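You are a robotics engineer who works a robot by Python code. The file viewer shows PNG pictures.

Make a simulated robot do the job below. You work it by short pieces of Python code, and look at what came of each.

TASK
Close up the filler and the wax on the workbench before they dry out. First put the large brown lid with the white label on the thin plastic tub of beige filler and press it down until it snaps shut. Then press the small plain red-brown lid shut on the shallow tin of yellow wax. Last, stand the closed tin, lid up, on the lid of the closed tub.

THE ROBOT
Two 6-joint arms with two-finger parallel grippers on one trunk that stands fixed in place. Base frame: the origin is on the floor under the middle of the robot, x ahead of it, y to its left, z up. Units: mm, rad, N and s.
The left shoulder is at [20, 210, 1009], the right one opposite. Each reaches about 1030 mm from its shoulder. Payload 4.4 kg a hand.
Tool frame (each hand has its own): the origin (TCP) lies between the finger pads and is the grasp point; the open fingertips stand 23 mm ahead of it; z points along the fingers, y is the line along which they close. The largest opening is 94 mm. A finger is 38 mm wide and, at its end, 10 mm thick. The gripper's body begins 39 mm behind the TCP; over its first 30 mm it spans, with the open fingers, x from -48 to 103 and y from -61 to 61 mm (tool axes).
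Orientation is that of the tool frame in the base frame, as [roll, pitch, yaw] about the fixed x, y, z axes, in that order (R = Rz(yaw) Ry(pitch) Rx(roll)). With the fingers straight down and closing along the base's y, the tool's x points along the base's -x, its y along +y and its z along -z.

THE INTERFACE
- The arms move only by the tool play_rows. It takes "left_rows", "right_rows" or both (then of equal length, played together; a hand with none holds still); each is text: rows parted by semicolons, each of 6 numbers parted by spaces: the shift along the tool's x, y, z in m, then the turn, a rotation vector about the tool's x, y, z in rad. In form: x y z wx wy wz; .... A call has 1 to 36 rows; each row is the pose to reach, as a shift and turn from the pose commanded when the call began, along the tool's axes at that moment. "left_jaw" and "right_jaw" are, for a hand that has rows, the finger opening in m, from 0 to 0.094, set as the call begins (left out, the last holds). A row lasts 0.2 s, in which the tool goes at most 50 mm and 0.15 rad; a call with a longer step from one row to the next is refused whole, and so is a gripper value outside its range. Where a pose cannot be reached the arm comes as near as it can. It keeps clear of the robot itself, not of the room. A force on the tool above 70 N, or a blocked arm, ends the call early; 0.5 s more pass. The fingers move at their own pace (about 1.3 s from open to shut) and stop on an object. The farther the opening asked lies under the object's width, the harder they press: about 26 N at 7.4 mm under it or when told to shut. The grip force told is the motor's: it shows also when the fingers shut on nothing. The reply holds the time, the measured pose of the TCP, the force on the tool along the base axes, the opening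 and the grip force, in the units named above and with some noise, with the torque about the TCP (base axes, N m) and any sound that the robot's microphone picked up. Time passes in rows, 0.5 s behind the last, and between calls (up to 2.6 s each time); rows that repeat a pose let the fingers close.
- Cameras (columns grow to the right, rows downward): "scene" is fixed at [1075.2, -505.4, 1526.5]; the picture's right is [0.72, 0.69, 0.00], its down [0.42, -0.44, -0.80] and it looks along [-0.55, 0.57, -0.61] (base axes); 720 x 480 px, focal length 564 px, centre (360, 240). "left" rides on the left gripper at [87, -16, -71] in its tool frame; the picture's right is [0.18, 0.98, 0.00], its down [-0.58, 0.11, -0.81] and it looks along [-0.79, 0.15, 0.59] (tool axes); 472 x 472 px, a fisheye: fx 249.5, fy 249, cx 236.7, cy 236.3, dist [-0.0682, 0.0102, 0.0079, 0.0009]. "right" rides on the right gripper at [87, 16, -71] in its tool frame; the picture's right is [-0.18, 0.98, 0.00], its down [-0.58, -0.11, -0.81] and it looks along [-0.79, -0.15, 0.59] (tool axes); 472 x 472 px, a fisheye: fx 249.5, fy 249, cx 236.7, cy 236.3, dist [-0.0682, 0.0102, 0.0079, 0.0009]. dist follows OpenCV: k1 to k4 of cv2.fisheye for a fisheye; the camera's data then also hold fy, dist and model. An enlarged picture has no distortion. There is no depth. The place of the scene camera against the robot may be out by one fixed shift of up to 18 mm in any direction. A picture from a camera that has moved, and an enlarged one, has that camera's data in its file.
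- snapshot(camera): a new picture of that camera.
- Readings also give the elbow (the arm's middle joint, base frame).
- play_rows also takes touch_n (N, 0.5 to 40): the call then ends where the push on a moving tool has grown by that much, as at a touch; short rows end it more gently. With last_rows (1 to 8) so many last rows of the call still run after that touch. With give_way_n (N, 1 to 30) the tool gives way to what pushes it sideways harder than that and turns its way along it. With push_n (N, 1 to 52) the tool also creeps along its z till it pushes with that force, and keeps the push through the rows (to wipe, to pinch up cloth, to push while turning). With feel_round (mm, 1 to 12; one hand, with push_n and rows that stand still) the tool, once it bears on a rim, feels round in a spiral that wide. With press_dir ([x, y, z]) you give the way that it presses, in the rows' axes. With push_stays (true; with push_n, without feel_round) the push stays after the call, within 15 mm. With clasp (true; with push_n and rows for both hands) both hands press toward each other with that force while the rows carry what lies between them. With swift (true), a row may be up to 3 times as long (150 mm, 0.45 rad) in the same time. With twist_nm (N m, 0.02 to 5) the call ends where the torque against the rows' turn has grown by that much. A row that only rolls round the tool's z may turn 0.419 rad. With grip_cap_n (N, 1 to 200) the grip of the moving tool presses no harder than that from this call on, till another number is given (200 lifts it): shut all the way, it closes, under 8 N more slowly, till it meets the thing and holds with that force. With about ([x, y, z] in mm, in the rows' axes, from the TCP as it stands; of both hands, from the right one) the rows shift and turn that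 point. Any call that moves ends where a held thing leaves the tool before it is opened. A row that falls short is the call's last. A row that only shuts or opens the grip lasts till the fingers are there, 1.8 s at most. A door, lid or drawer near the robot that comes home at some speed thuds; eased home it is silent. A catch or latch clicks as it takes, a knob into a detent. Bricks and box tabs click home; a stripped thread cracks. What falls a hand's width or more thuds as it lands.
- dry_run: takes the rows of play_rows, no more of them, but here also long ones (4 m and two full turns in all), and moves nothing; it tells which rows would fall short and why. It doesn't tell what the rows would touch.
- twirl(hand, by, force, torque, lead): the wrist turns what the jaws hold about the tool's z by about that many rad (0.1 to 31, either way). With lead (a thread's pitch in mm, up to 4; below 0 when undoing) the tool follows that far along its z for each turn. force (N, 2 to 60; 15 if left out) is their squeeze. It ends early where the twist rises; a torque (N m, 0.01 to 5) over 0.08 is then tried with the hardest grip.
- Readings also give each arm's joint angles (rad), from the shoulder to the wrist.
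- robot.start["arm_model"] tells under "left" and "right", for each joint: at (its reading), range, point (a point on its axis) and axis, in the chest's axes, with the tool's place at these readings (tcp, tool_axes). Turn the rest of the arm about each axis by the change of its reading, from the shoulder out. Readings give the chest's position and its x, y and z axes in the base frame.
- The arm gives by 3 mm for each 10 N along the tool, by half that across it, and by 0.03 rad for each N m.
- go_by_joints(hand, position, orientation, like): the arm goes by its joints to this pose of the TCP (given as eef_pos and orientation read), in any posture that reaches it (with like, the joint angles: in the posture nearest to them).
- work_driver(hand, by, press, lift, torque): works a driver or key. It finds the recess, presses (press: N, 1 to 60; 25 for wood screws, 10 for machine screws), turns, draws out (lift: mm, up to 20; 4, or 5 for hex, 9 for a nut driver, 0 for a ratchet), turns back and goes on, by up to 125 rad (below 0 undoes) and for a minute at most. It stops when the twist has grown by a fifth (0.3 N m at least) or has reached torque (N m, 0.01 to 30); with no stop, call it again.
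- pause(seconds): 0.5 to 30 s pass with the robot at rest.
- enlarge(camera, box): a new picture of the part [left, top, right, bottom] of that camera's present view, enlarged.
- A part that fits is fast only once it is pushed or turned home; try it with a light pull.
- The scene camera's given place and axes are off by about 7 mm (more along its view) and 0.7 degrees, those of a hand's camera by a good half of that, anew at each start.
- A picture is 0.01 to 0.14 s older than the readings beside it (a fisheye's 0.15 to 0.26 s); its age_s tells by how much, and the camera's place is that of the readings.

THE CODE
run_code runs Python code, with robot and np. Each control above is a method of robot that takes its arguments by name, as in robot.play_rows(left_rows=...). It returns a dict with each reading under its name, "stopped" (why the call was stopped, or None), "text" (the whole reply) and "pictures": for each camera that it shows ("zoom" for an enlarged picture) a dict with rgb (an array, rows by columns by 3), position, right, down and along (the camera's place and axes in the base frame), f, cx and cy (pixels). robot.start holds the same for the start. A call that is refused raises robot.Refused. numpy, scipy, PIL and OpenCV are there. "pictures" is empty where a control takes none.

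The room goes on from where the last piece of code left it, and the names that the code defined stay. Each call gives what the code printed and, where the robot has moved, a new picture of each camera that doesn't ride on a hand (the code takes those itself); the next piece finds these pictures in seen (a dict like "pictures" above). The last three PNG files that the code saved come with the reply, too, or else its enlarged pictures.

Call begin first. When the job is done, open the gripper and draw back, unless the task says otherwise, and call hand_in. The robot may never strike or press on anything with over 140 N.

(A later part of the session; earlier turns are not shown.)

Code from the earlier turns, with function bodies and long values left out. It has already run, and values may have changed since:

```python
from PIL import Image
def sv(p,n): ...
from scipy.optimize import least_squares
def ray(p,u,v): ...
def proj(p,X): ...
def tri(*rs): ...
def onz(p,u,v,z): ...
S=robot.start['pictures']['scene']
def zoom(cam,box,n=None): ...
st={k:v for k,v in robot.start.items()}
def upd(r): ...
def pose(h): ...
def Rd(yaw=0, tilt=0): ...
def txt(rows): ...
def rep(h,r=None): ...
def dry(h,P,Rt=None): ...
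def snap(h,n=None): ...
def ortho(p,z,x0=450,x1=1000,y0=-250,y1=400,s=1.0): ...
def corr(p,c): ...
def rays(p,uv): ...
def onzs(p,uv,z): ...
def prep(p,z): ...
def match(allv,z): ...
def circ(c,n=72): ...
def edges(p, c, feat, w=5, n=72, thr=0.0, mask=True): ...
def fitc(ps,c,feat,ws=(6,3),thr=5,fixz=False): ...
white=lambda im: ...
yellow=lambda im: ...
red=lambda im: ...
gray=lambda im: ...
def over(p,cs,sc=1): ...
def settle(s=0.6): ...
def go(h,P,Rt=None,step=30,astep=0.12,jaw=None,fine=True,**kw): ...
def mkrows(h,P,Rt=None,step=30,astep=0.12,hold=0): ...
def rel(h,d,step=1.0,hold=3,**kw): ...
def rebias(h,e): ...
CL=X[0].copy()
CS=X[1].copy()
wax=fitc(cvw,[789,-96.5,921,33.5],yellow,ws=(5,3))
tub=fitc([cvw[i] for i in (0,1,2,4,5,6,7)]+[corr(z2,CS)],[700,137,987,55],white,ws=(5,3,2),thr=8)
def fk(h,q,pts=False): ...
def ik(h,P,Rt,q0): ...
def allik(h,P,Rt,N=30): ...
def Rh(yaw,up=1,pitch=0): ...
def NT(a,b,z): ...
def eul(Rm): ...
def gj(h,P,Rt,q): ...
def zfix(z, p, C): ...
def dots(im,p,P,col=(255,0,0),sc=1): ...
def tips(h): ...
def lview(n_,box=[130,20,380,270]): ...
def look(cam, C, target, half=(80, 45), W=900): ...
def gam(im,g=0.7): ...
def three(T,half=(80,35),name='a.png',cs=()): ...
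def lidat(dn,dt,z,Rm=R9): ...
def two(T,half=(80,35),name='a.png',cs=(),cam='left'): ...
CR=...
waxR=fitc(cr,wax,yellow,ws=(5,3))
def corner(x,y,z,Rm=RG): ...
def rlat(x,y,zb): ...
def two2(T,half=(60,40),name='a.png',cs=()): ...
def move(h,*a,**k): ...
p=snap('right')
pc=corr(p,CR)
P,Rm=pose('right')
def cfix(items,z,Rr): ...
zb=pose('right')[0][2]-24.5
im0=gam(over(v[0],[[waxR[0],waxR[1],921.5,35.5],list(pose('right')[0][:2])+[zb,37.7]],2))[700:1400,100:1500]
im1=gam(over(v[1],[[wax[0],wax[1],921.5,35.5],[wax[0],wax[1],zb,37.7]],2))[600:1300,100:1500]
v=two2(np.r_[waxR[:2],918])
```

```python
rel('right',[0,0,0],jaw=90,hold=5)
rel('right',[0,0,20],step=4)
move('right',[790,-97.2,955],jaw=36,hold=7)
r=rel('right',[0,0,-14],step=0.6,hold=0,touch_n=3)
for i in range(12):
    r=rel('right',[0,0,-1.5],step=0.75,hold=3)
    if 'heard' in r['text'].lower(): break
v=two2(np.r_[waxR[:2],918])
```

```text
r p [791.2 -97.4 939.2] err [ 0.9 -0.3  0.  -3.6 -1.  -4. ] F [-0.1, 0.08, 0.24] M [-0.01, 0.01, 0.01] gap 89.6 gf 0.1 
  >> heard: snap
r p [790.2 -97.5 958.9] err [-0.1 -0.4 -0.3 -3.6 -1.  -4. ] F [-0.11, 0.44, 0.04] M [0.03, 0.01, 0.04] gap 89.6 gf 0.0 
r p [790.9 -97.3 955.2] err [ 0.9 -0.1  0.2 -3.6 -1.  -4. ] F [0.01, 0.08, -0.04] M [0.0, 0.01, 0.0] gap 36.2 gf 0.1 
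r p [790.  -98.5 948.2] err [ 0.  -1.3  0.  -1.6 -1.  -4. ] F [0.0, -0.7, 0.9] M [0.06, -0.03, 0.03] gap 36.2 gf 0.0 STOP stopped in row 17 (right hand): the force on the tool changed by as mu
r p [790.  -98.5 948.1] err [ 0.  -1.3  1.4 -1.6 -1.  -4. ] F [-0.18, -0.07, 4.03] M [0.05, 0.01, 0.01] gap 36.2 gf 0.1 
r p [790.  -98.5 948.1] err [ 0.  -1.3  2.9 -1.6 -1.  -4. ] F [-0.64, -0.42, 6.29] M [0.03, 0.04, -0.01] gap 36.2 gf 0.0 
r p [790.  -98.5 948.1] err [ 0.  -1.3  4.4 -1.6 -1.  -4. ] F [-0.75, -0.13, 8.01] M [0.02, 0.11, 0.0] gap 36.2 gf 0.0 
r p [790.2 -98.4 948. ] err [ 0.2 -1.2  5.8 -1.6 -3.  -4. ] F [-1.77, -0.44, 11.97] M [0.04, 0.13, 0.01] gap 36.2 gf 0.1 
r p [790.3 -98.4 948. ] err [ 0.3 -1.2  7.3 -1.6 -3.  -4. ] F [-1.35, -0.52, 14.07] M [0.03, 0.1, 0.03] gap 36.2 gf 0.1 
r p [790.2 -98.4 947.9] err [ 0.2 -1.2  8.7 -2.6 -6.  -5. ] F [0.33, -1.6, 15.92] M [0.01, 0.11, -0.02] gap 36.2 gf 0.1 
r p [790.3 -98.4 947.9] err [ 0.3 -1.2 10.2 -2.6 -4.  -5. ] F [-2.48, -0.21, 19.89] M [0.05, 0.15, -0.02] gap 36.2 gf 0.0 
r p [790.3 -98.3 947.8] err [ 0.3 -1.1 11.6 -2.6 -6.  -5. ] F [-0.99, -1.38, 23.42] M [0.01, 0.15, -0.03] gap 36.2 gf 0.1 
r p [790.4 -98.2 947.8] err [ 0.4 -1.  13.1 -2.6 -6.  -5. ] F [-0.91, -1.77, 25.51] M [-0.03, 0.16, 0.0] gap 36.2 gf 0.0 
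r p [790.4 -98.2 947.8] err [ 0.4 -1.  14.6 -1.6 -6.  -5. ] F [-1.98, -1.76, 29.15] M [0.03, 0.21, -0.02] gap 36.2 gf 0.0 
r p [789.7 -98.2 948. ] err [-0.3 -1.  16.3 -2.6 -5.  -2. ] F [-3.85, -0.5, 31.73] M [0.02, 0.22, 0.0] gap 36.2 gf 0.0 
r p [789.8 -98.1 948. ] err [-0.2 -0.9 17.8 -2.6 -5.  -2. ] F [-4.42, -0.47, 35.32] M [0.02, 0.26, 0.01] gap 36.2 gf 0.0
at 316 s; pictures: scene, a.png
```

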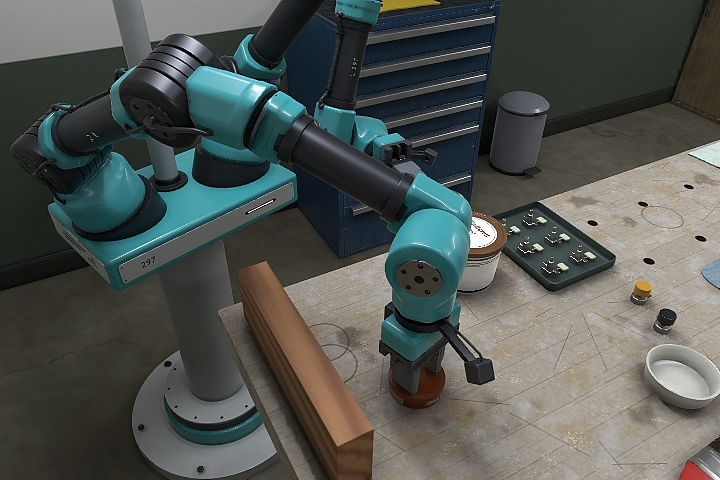

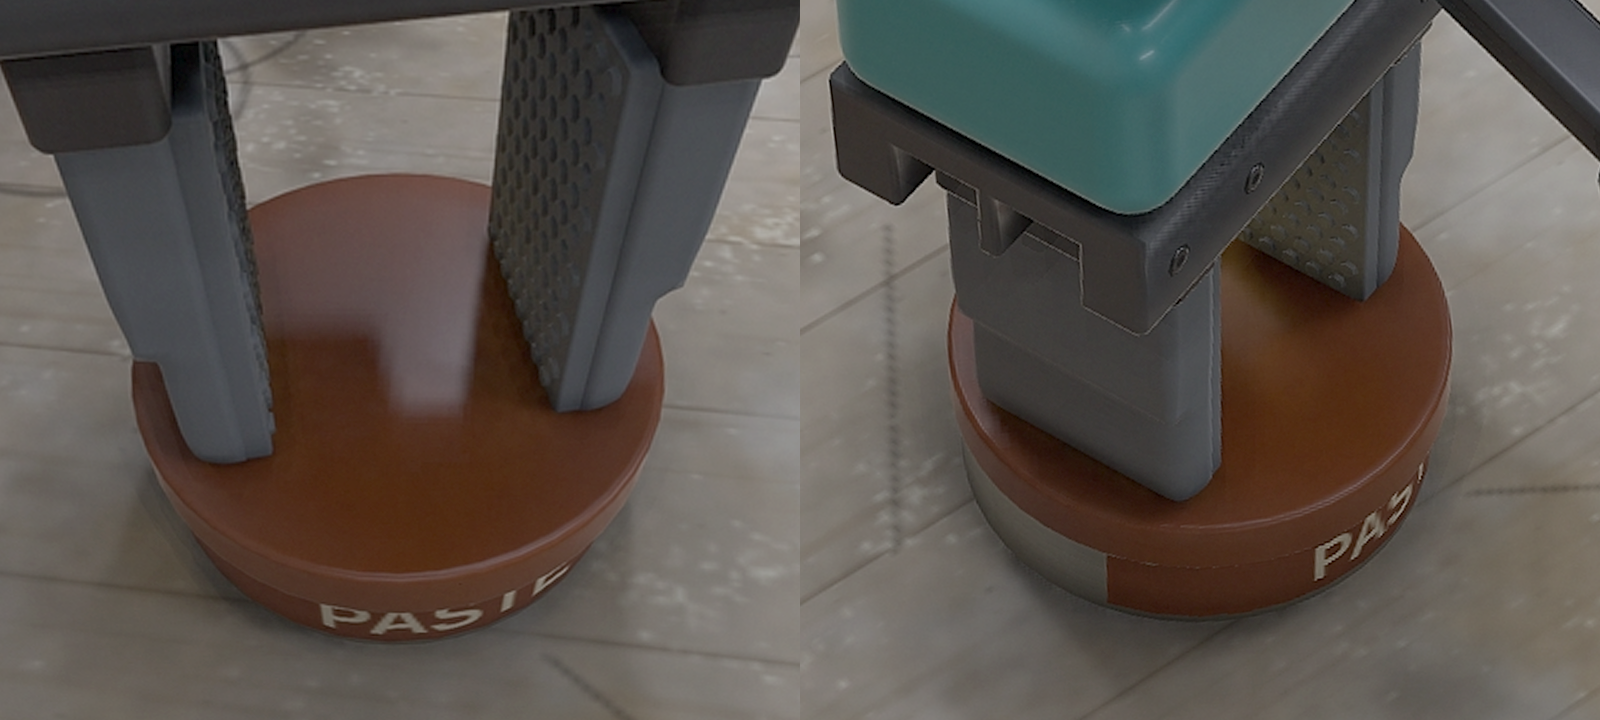

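```python
move('right',[790.3,-97.2,958],step=4)
rel('right',[0,0,0],jaw=92,hold=6)
va=look('scene',CS,np.r_[waxR[:2],915],(60,45),800)
move('right',[790.5,-97.2,940.5],step=2,touch_n=3)
rel('right',[0,0,0],jaw=0,hold=9,grip_cap_n=18)
settle(3); f0=st['right_mean force']
rel('right',[0,0,6],step=1)
settle(3); print(f0,st['right_mean force'])
vb=look('scene',CS,np.r_[waxR[:2],915],(60,45),800)
vl=look('left',CL,np.r_[waxR[:2],918],(70,26),1600)
Image.fromarray(gam(np.vstack([np.hstack([va['rgb'],vb['rgb']]),vl['rgb']]))).save('a.png')
```

```text
r p [789.7 -97.4 957.7] err [-0.6 -0.2 -0.3 -3.6 -1.  -5. ] F [-0.06, 0.15, 0.25] M [0.0, 0.01, 0.01] gap 36.2 gf 0.2 
r p [789.7 -97.4 957.7] err [-0.6 -0.2 -0.3 -3.6 -1.  -5. ] F [-0.07, 0.03, 0.02] M [-0.02, -0.02, 0.0] gap 91.9 gf 0.0 
r p [790.4 -97.  941.3] err [-0.1  0.2  0.8 -3.6 -1.  -5. ] F [-0.27, -0.07, -0.06] M [0.02, 0.02, 0.01] gap 91.9 gf 0.1 
r p [790.4 -97.1 941.4] err [-0.1  0.1  0.9 -3.6 -1.  -5. ] F [-0.1, -0.19, -0.03] M [-0.01, -0.01, 0.02] gap 75.8 gf 17.6 
r p [789.8 -98.  945.6] err [-0.7 -0.8 -0.9 -3.6 -1.  -5. ] F [0.17, 0.09, -1.19] M [-0.02, 0.0, 0.01] gap 75.8 gf 17.0 
[-0.25, -0.16, 0.11] [-0.09, 0.0, -0.92]
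at 334 s; pictures: scene, a.png
```

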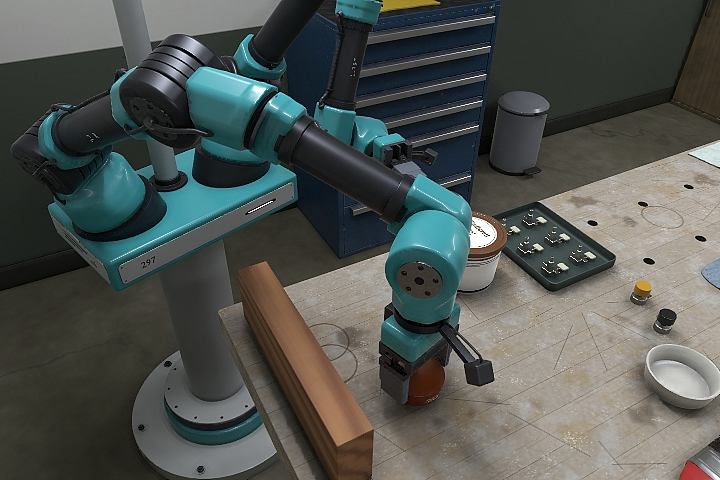

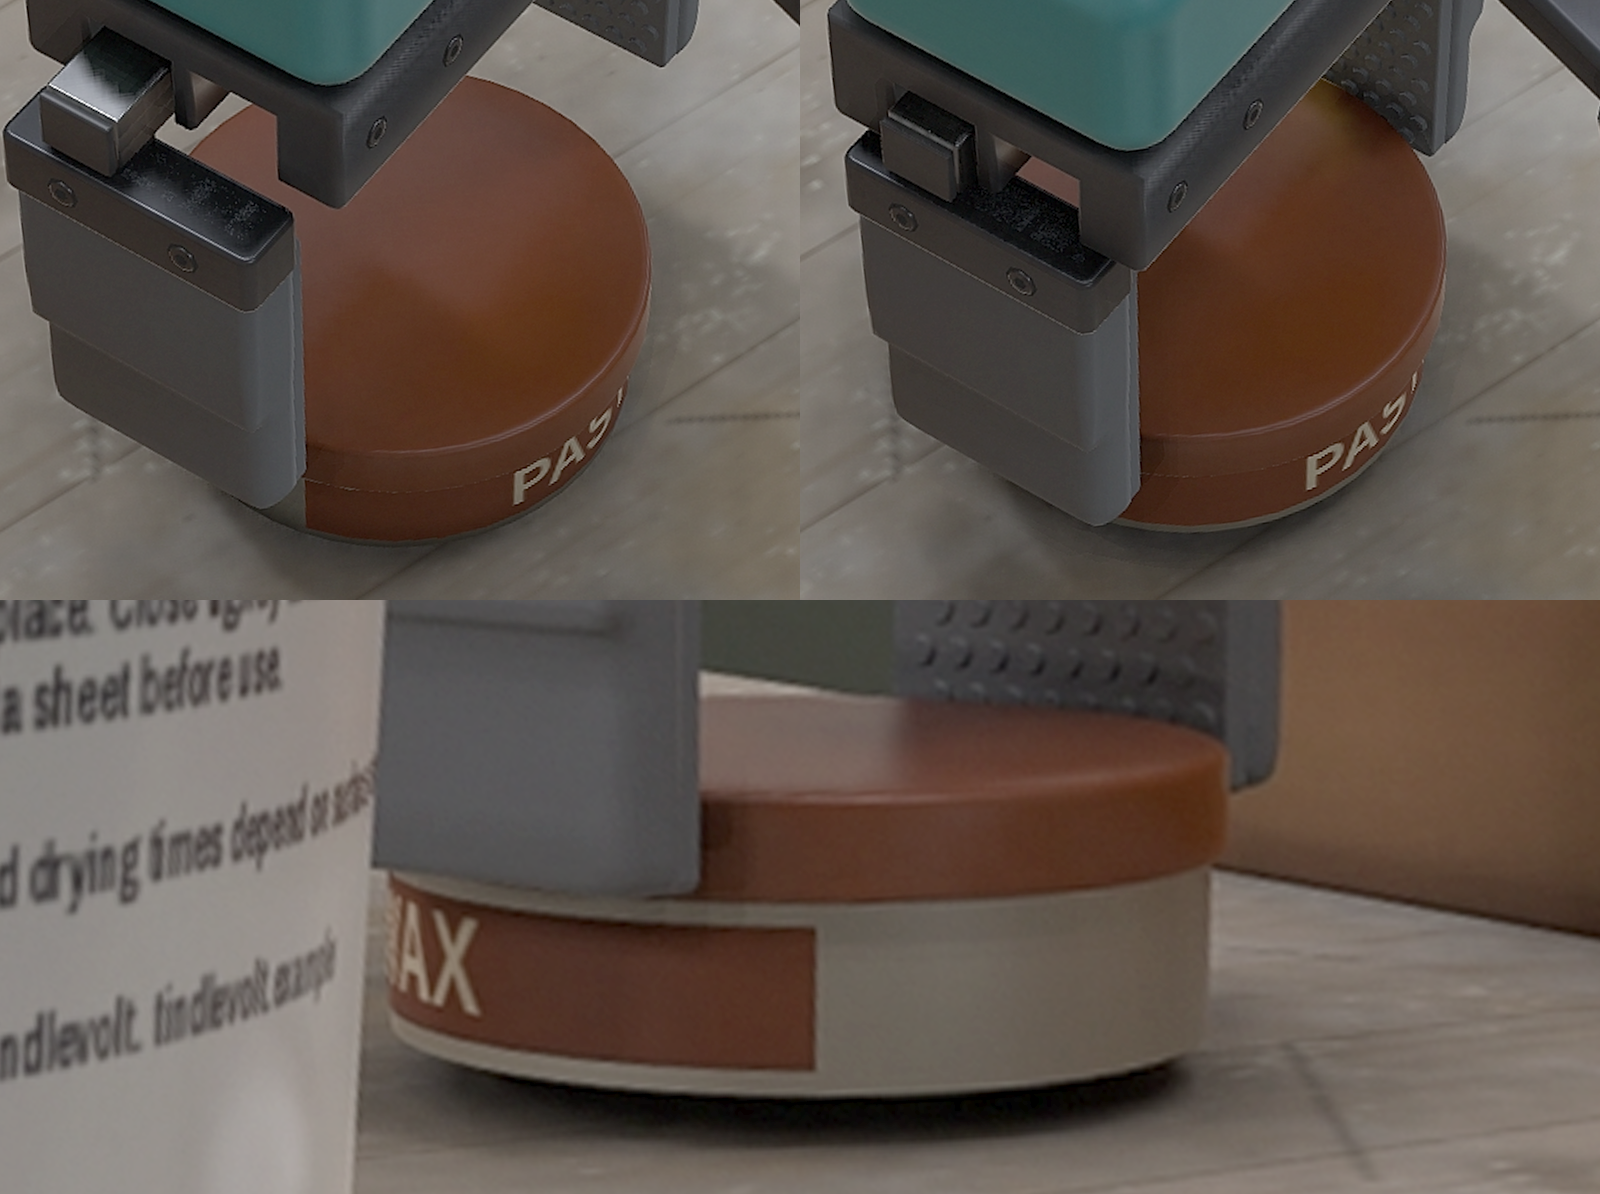

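```python
rel('right',[0,0,-9],step=0.6,hold=0,touch_n=2.5)
rel('right',[0,0,0],jaw=90,hold=5)
move('right',[790.2,-97.5,929],step=2,touch_n=3)
rel('right',[0,0,0],jaw=0,hold=9,grip_cap_n=20); ZG=pose('right')[0][2]
rel('right',[0,0,8],step=2); settle(2); print(st['right_mean force'],st['right_finger_gap'])
move('right',[785,-85,1050],step=8,hold=0)
dry('right',[700.6,137.3,1050])
move('right',[700.6,137.3,1050],step=9)
move('right',[700.6,137.3,1032],step=3,touch_n=3)
v=three(np.r_[tub[:2],1003],half=(80,40))
```

```text
r p [789.7 -96.7 940.3] err [-0.8  0.5  0.  -3.6 -1.  -5. ] F [-0.4, 0.2, -0.6] M [0.03, -0.01, 0.0] gap 75.8 gf 17.1 STOP stopped in row 12 (right hand): the force on the tool changed by as mu
r p [789.7 -96.8 940.3] err [-0.8  0.4  0.  -3.6 -1.  -5. ] F [-0.19, -0.16, -0.12] M [0.02, 0.03, -0.01] gap 89.4 gf 0.0 
r p [790.4 -96.5 931.3] err [ 0.2  1.   2.3 -3.6 -1.  -5. ] F [0.08, 0.04, -0.24] M [0.0, -0.03, 0.03] gap 89.4 gf 0.0 
r p [790.4 -96.5 931.4] err [ 0.2  1.   2.4 -2.6 -1.  -5. ] F [0.03, -0.08, 2.1] M [0.02, 0.03, 0.03] gap 75.4 gf 17.5 
r p [790.6 -97.8 937.8] err [ 0.4 -0.3  0.8 -2.6 -3.  -5. ] F [0.35, 0.44, -0.4] M [-0.01, 0.01, -0.01] gap 75.4 gf 17.9 
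[-0.12, 0.01, -0.99] 75.4
r p [ 785.3  -86.2 1050.5] err [ 0.3 -1.2  0.5 -2.6 -1.  -5. ] F [0.9, 0.1, -1.5] M [0.0, -0.03, 0.01] gap 75.4 gf 17.8 
every row is in reach
r p [ 701.4  137.  1049.4] err [ 0.8 -0.3 -0.6 -3.6 -1.  -5. ] F [0.24, -0.08, -1.19] M [0.01, 0.0, -0.01] gap 75.4 gf 17.8 
r p [ 700.7  138.  1033.1] err [ 0.1  0.7  1.1 -2.6 -1.  -5. ] F [-0.01, 0.05, -0.85] M [0.02, -0.01, 0.01] gap 75.4 gf 17.5
at 358 s; pictures: scene, a.png
```

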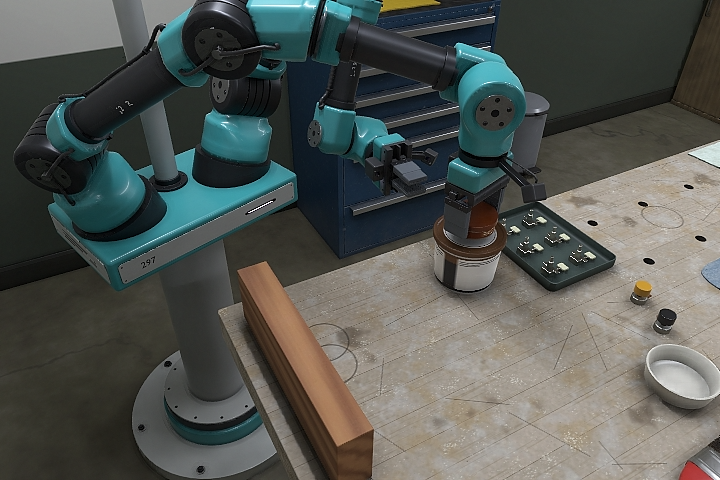

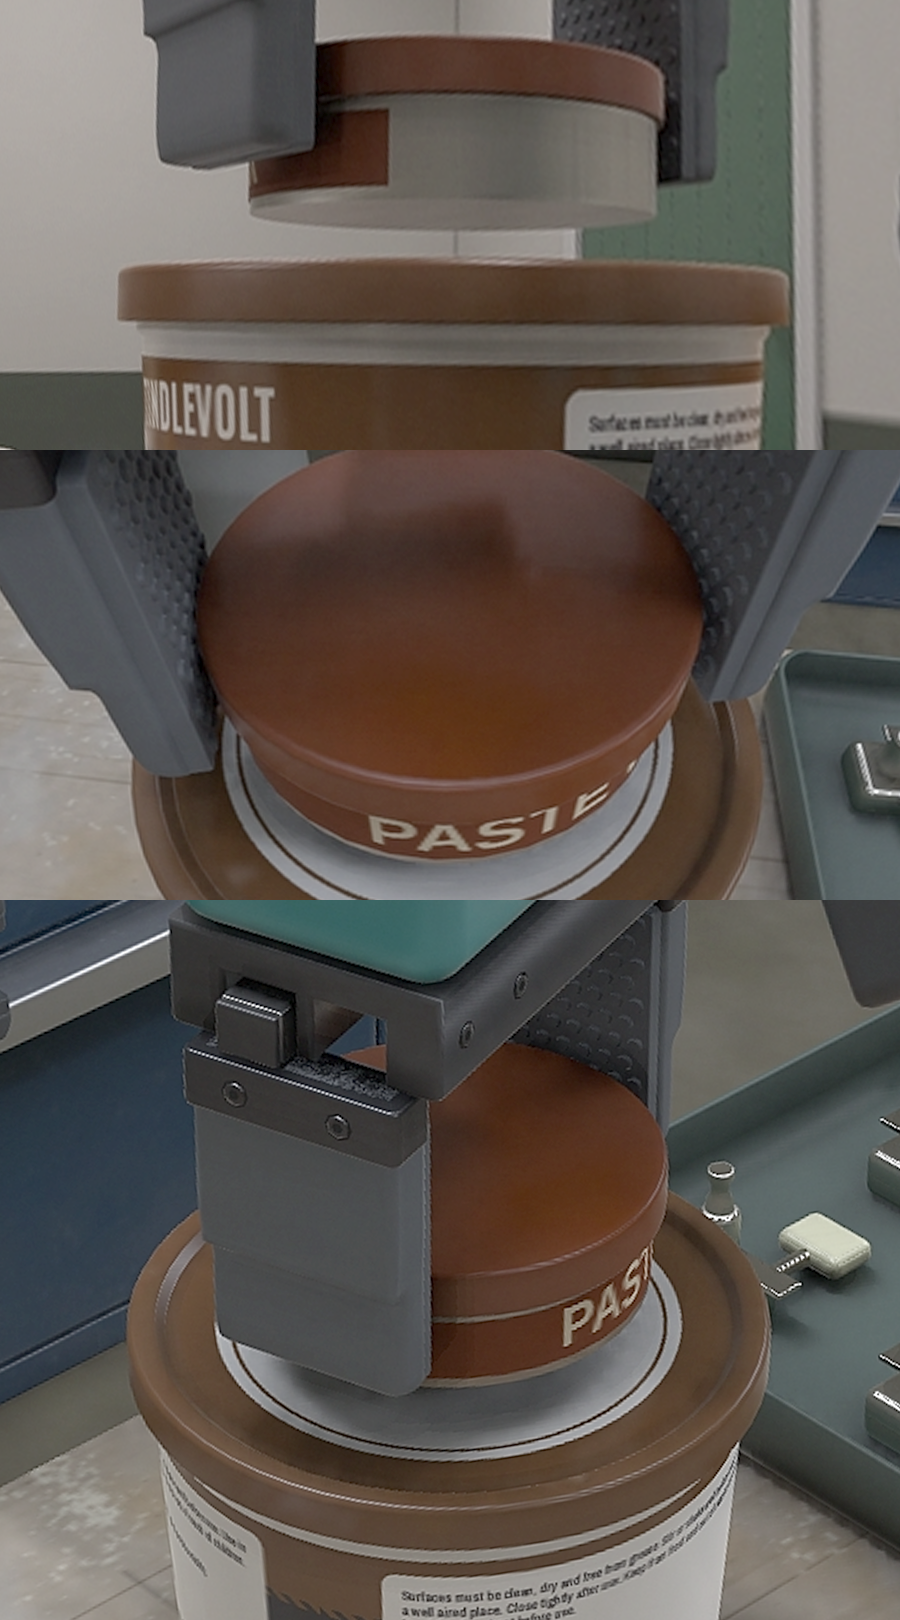

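```python
r=rel('right',[0,0,-15],step=0.6,hold=0,touch_n=2.5)
assert r['stopped']
rel('right',[0,0,-0.4],step=0.4)
rel('right',[0,0,0],jaw=94,hold=7)
rel('right',[0,0,45],step=4)
rel('right',[0,0,70],step=12,hold=1)
move('right',[640,-200,1170],Rd(120),step=20)
settle(3)
v=two(np.r_[tub[:2],998],half=(80,40))
```

```text
r p [ 700.3  137.6 1022.4] err [-0.3  0.3  0.  -2.6 -1.  -5. ] F [-1.0, 0.7, -0.4] M [0.0, 0.02, -0.01] gap 75.4 gf 17.3 STOP stopped in row 18 (right hand): the force on the tool changed by as mu
r p [ 700.3  137.6 1022.4] err [-0.3  0.3  0.4 -2.6 -1.  -5. ] F [0.26, -0.14, 0.24] M [0.05, 0.03, 0.0] gap 75.4 gf 17.2 
r p [ 701.1  137.1 1022. ] err [ 0.5 -0.2  0.  -2.6 -1.  -5. ] F [0.04, 0.17, -0.01] M [0.03, 0.0, 0.01] gap 93.7 gf 0.1 
r p [ 700.5  136.3 1067.7] err [-0.1 -1.   0.7 -2.6 -1.  -5. ] F [-0.07, -0.08, 0.0] M [0.0, 0.01, -0.02] gap 93.7 gf 0.2 
r p [ 700.3  138.1 1137.9] err [-0.3  0.8  0.9 -2.6 -3.  -5. ] F [-0.1, 0.4, -0.5] M [-0.04, -0.02, 0.03] gap 93.7 gf 0.0 
r p [ 642.3 -198.8 1170.6] err [2.3 1.2 0.6 1.4 1.5 3.2] F [0.03, -0.35, -0.17] M [-0.03, -0.02, -0.02] gap 93.7 gf 0.1
at 377 s; pictures: scene, a.png
```

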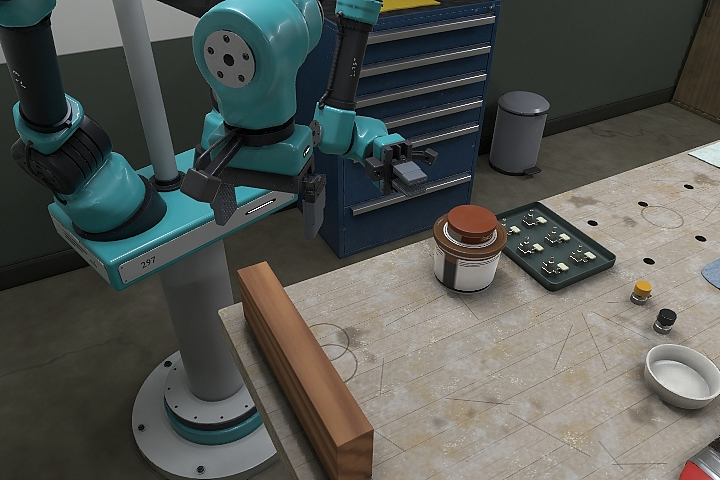

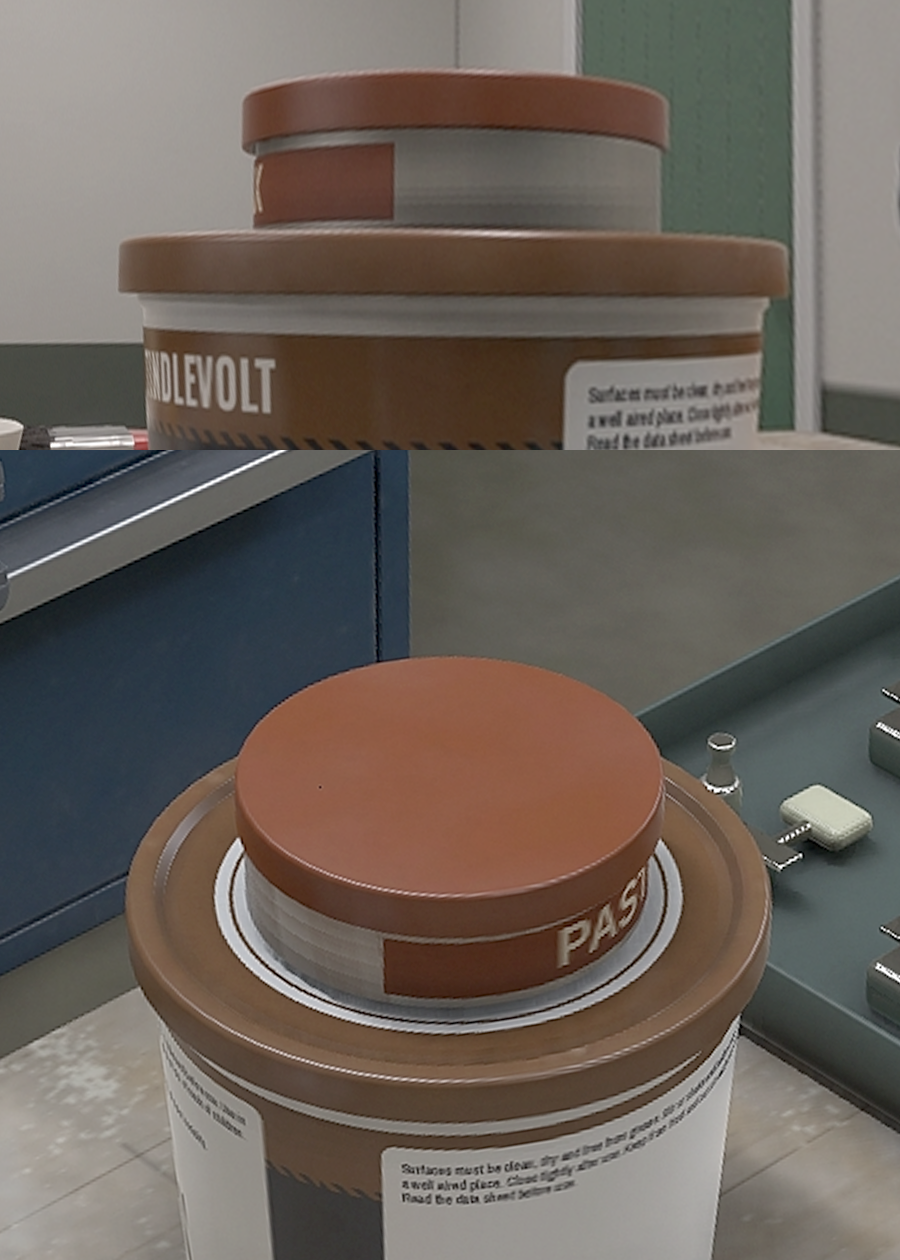

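```python
move('left',NT(470,330,1140),step=15,jaw=94)
settle(3)
s2=robot.snapshot(camera='scene')['pictures']['scene']
Image.fromarray(np.hstack([S['rgb'],s2['rgb']])).save('a.png')
zoom('scene',[410,190,540,300],'b.png');
```

```text
l p [ 548.1  171.6 1141.3] err [ 0.   0.1  1.3 -2.8  4.3  1.1] F [0.23, 0.34, 0.16] M [0.01, -0.02, 0.0] gap 93.9 gf 0.0
at 383 s; pictures: scene, a.png, b.png
```

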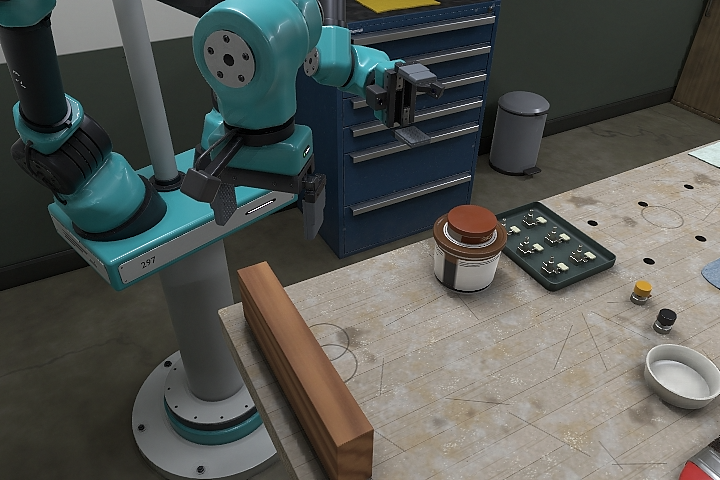

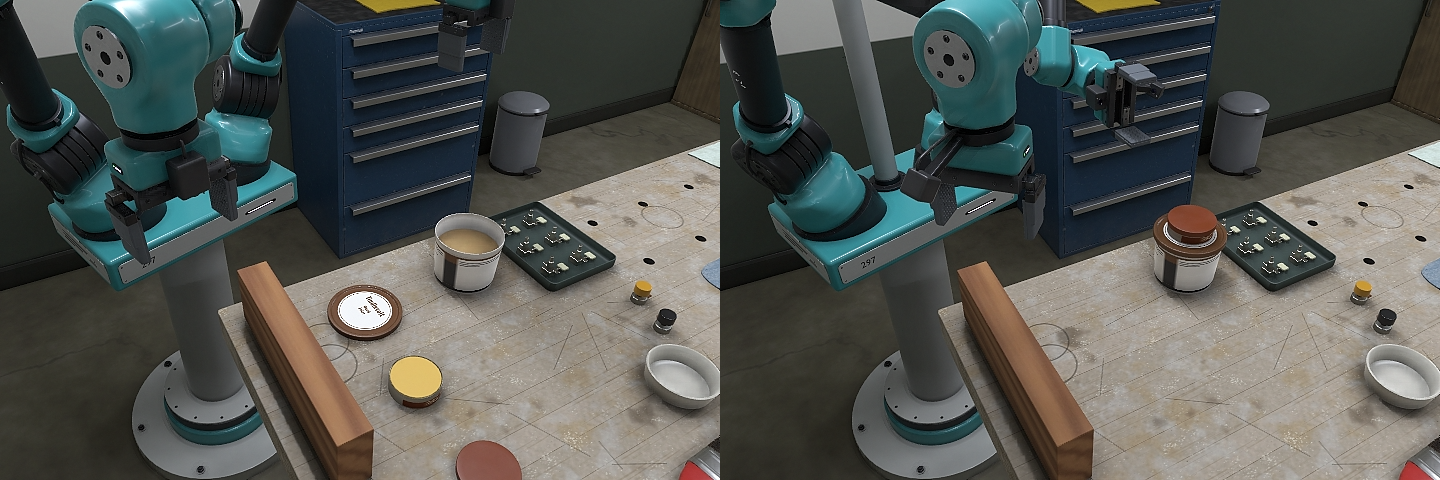

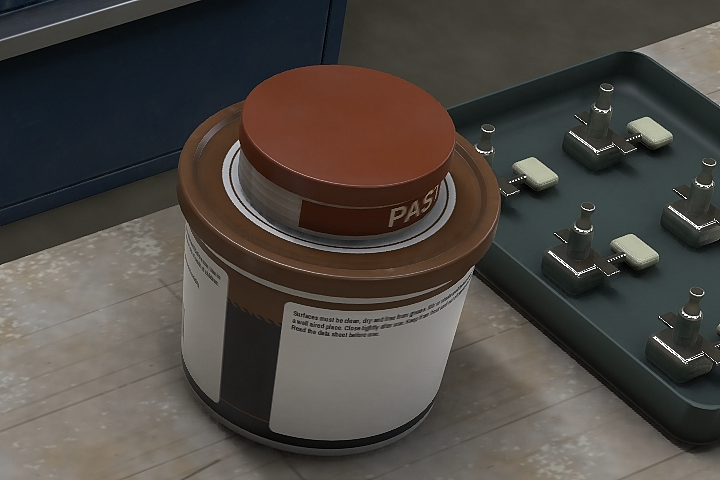

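Request:
hand_in()

```text
Handed in.
```

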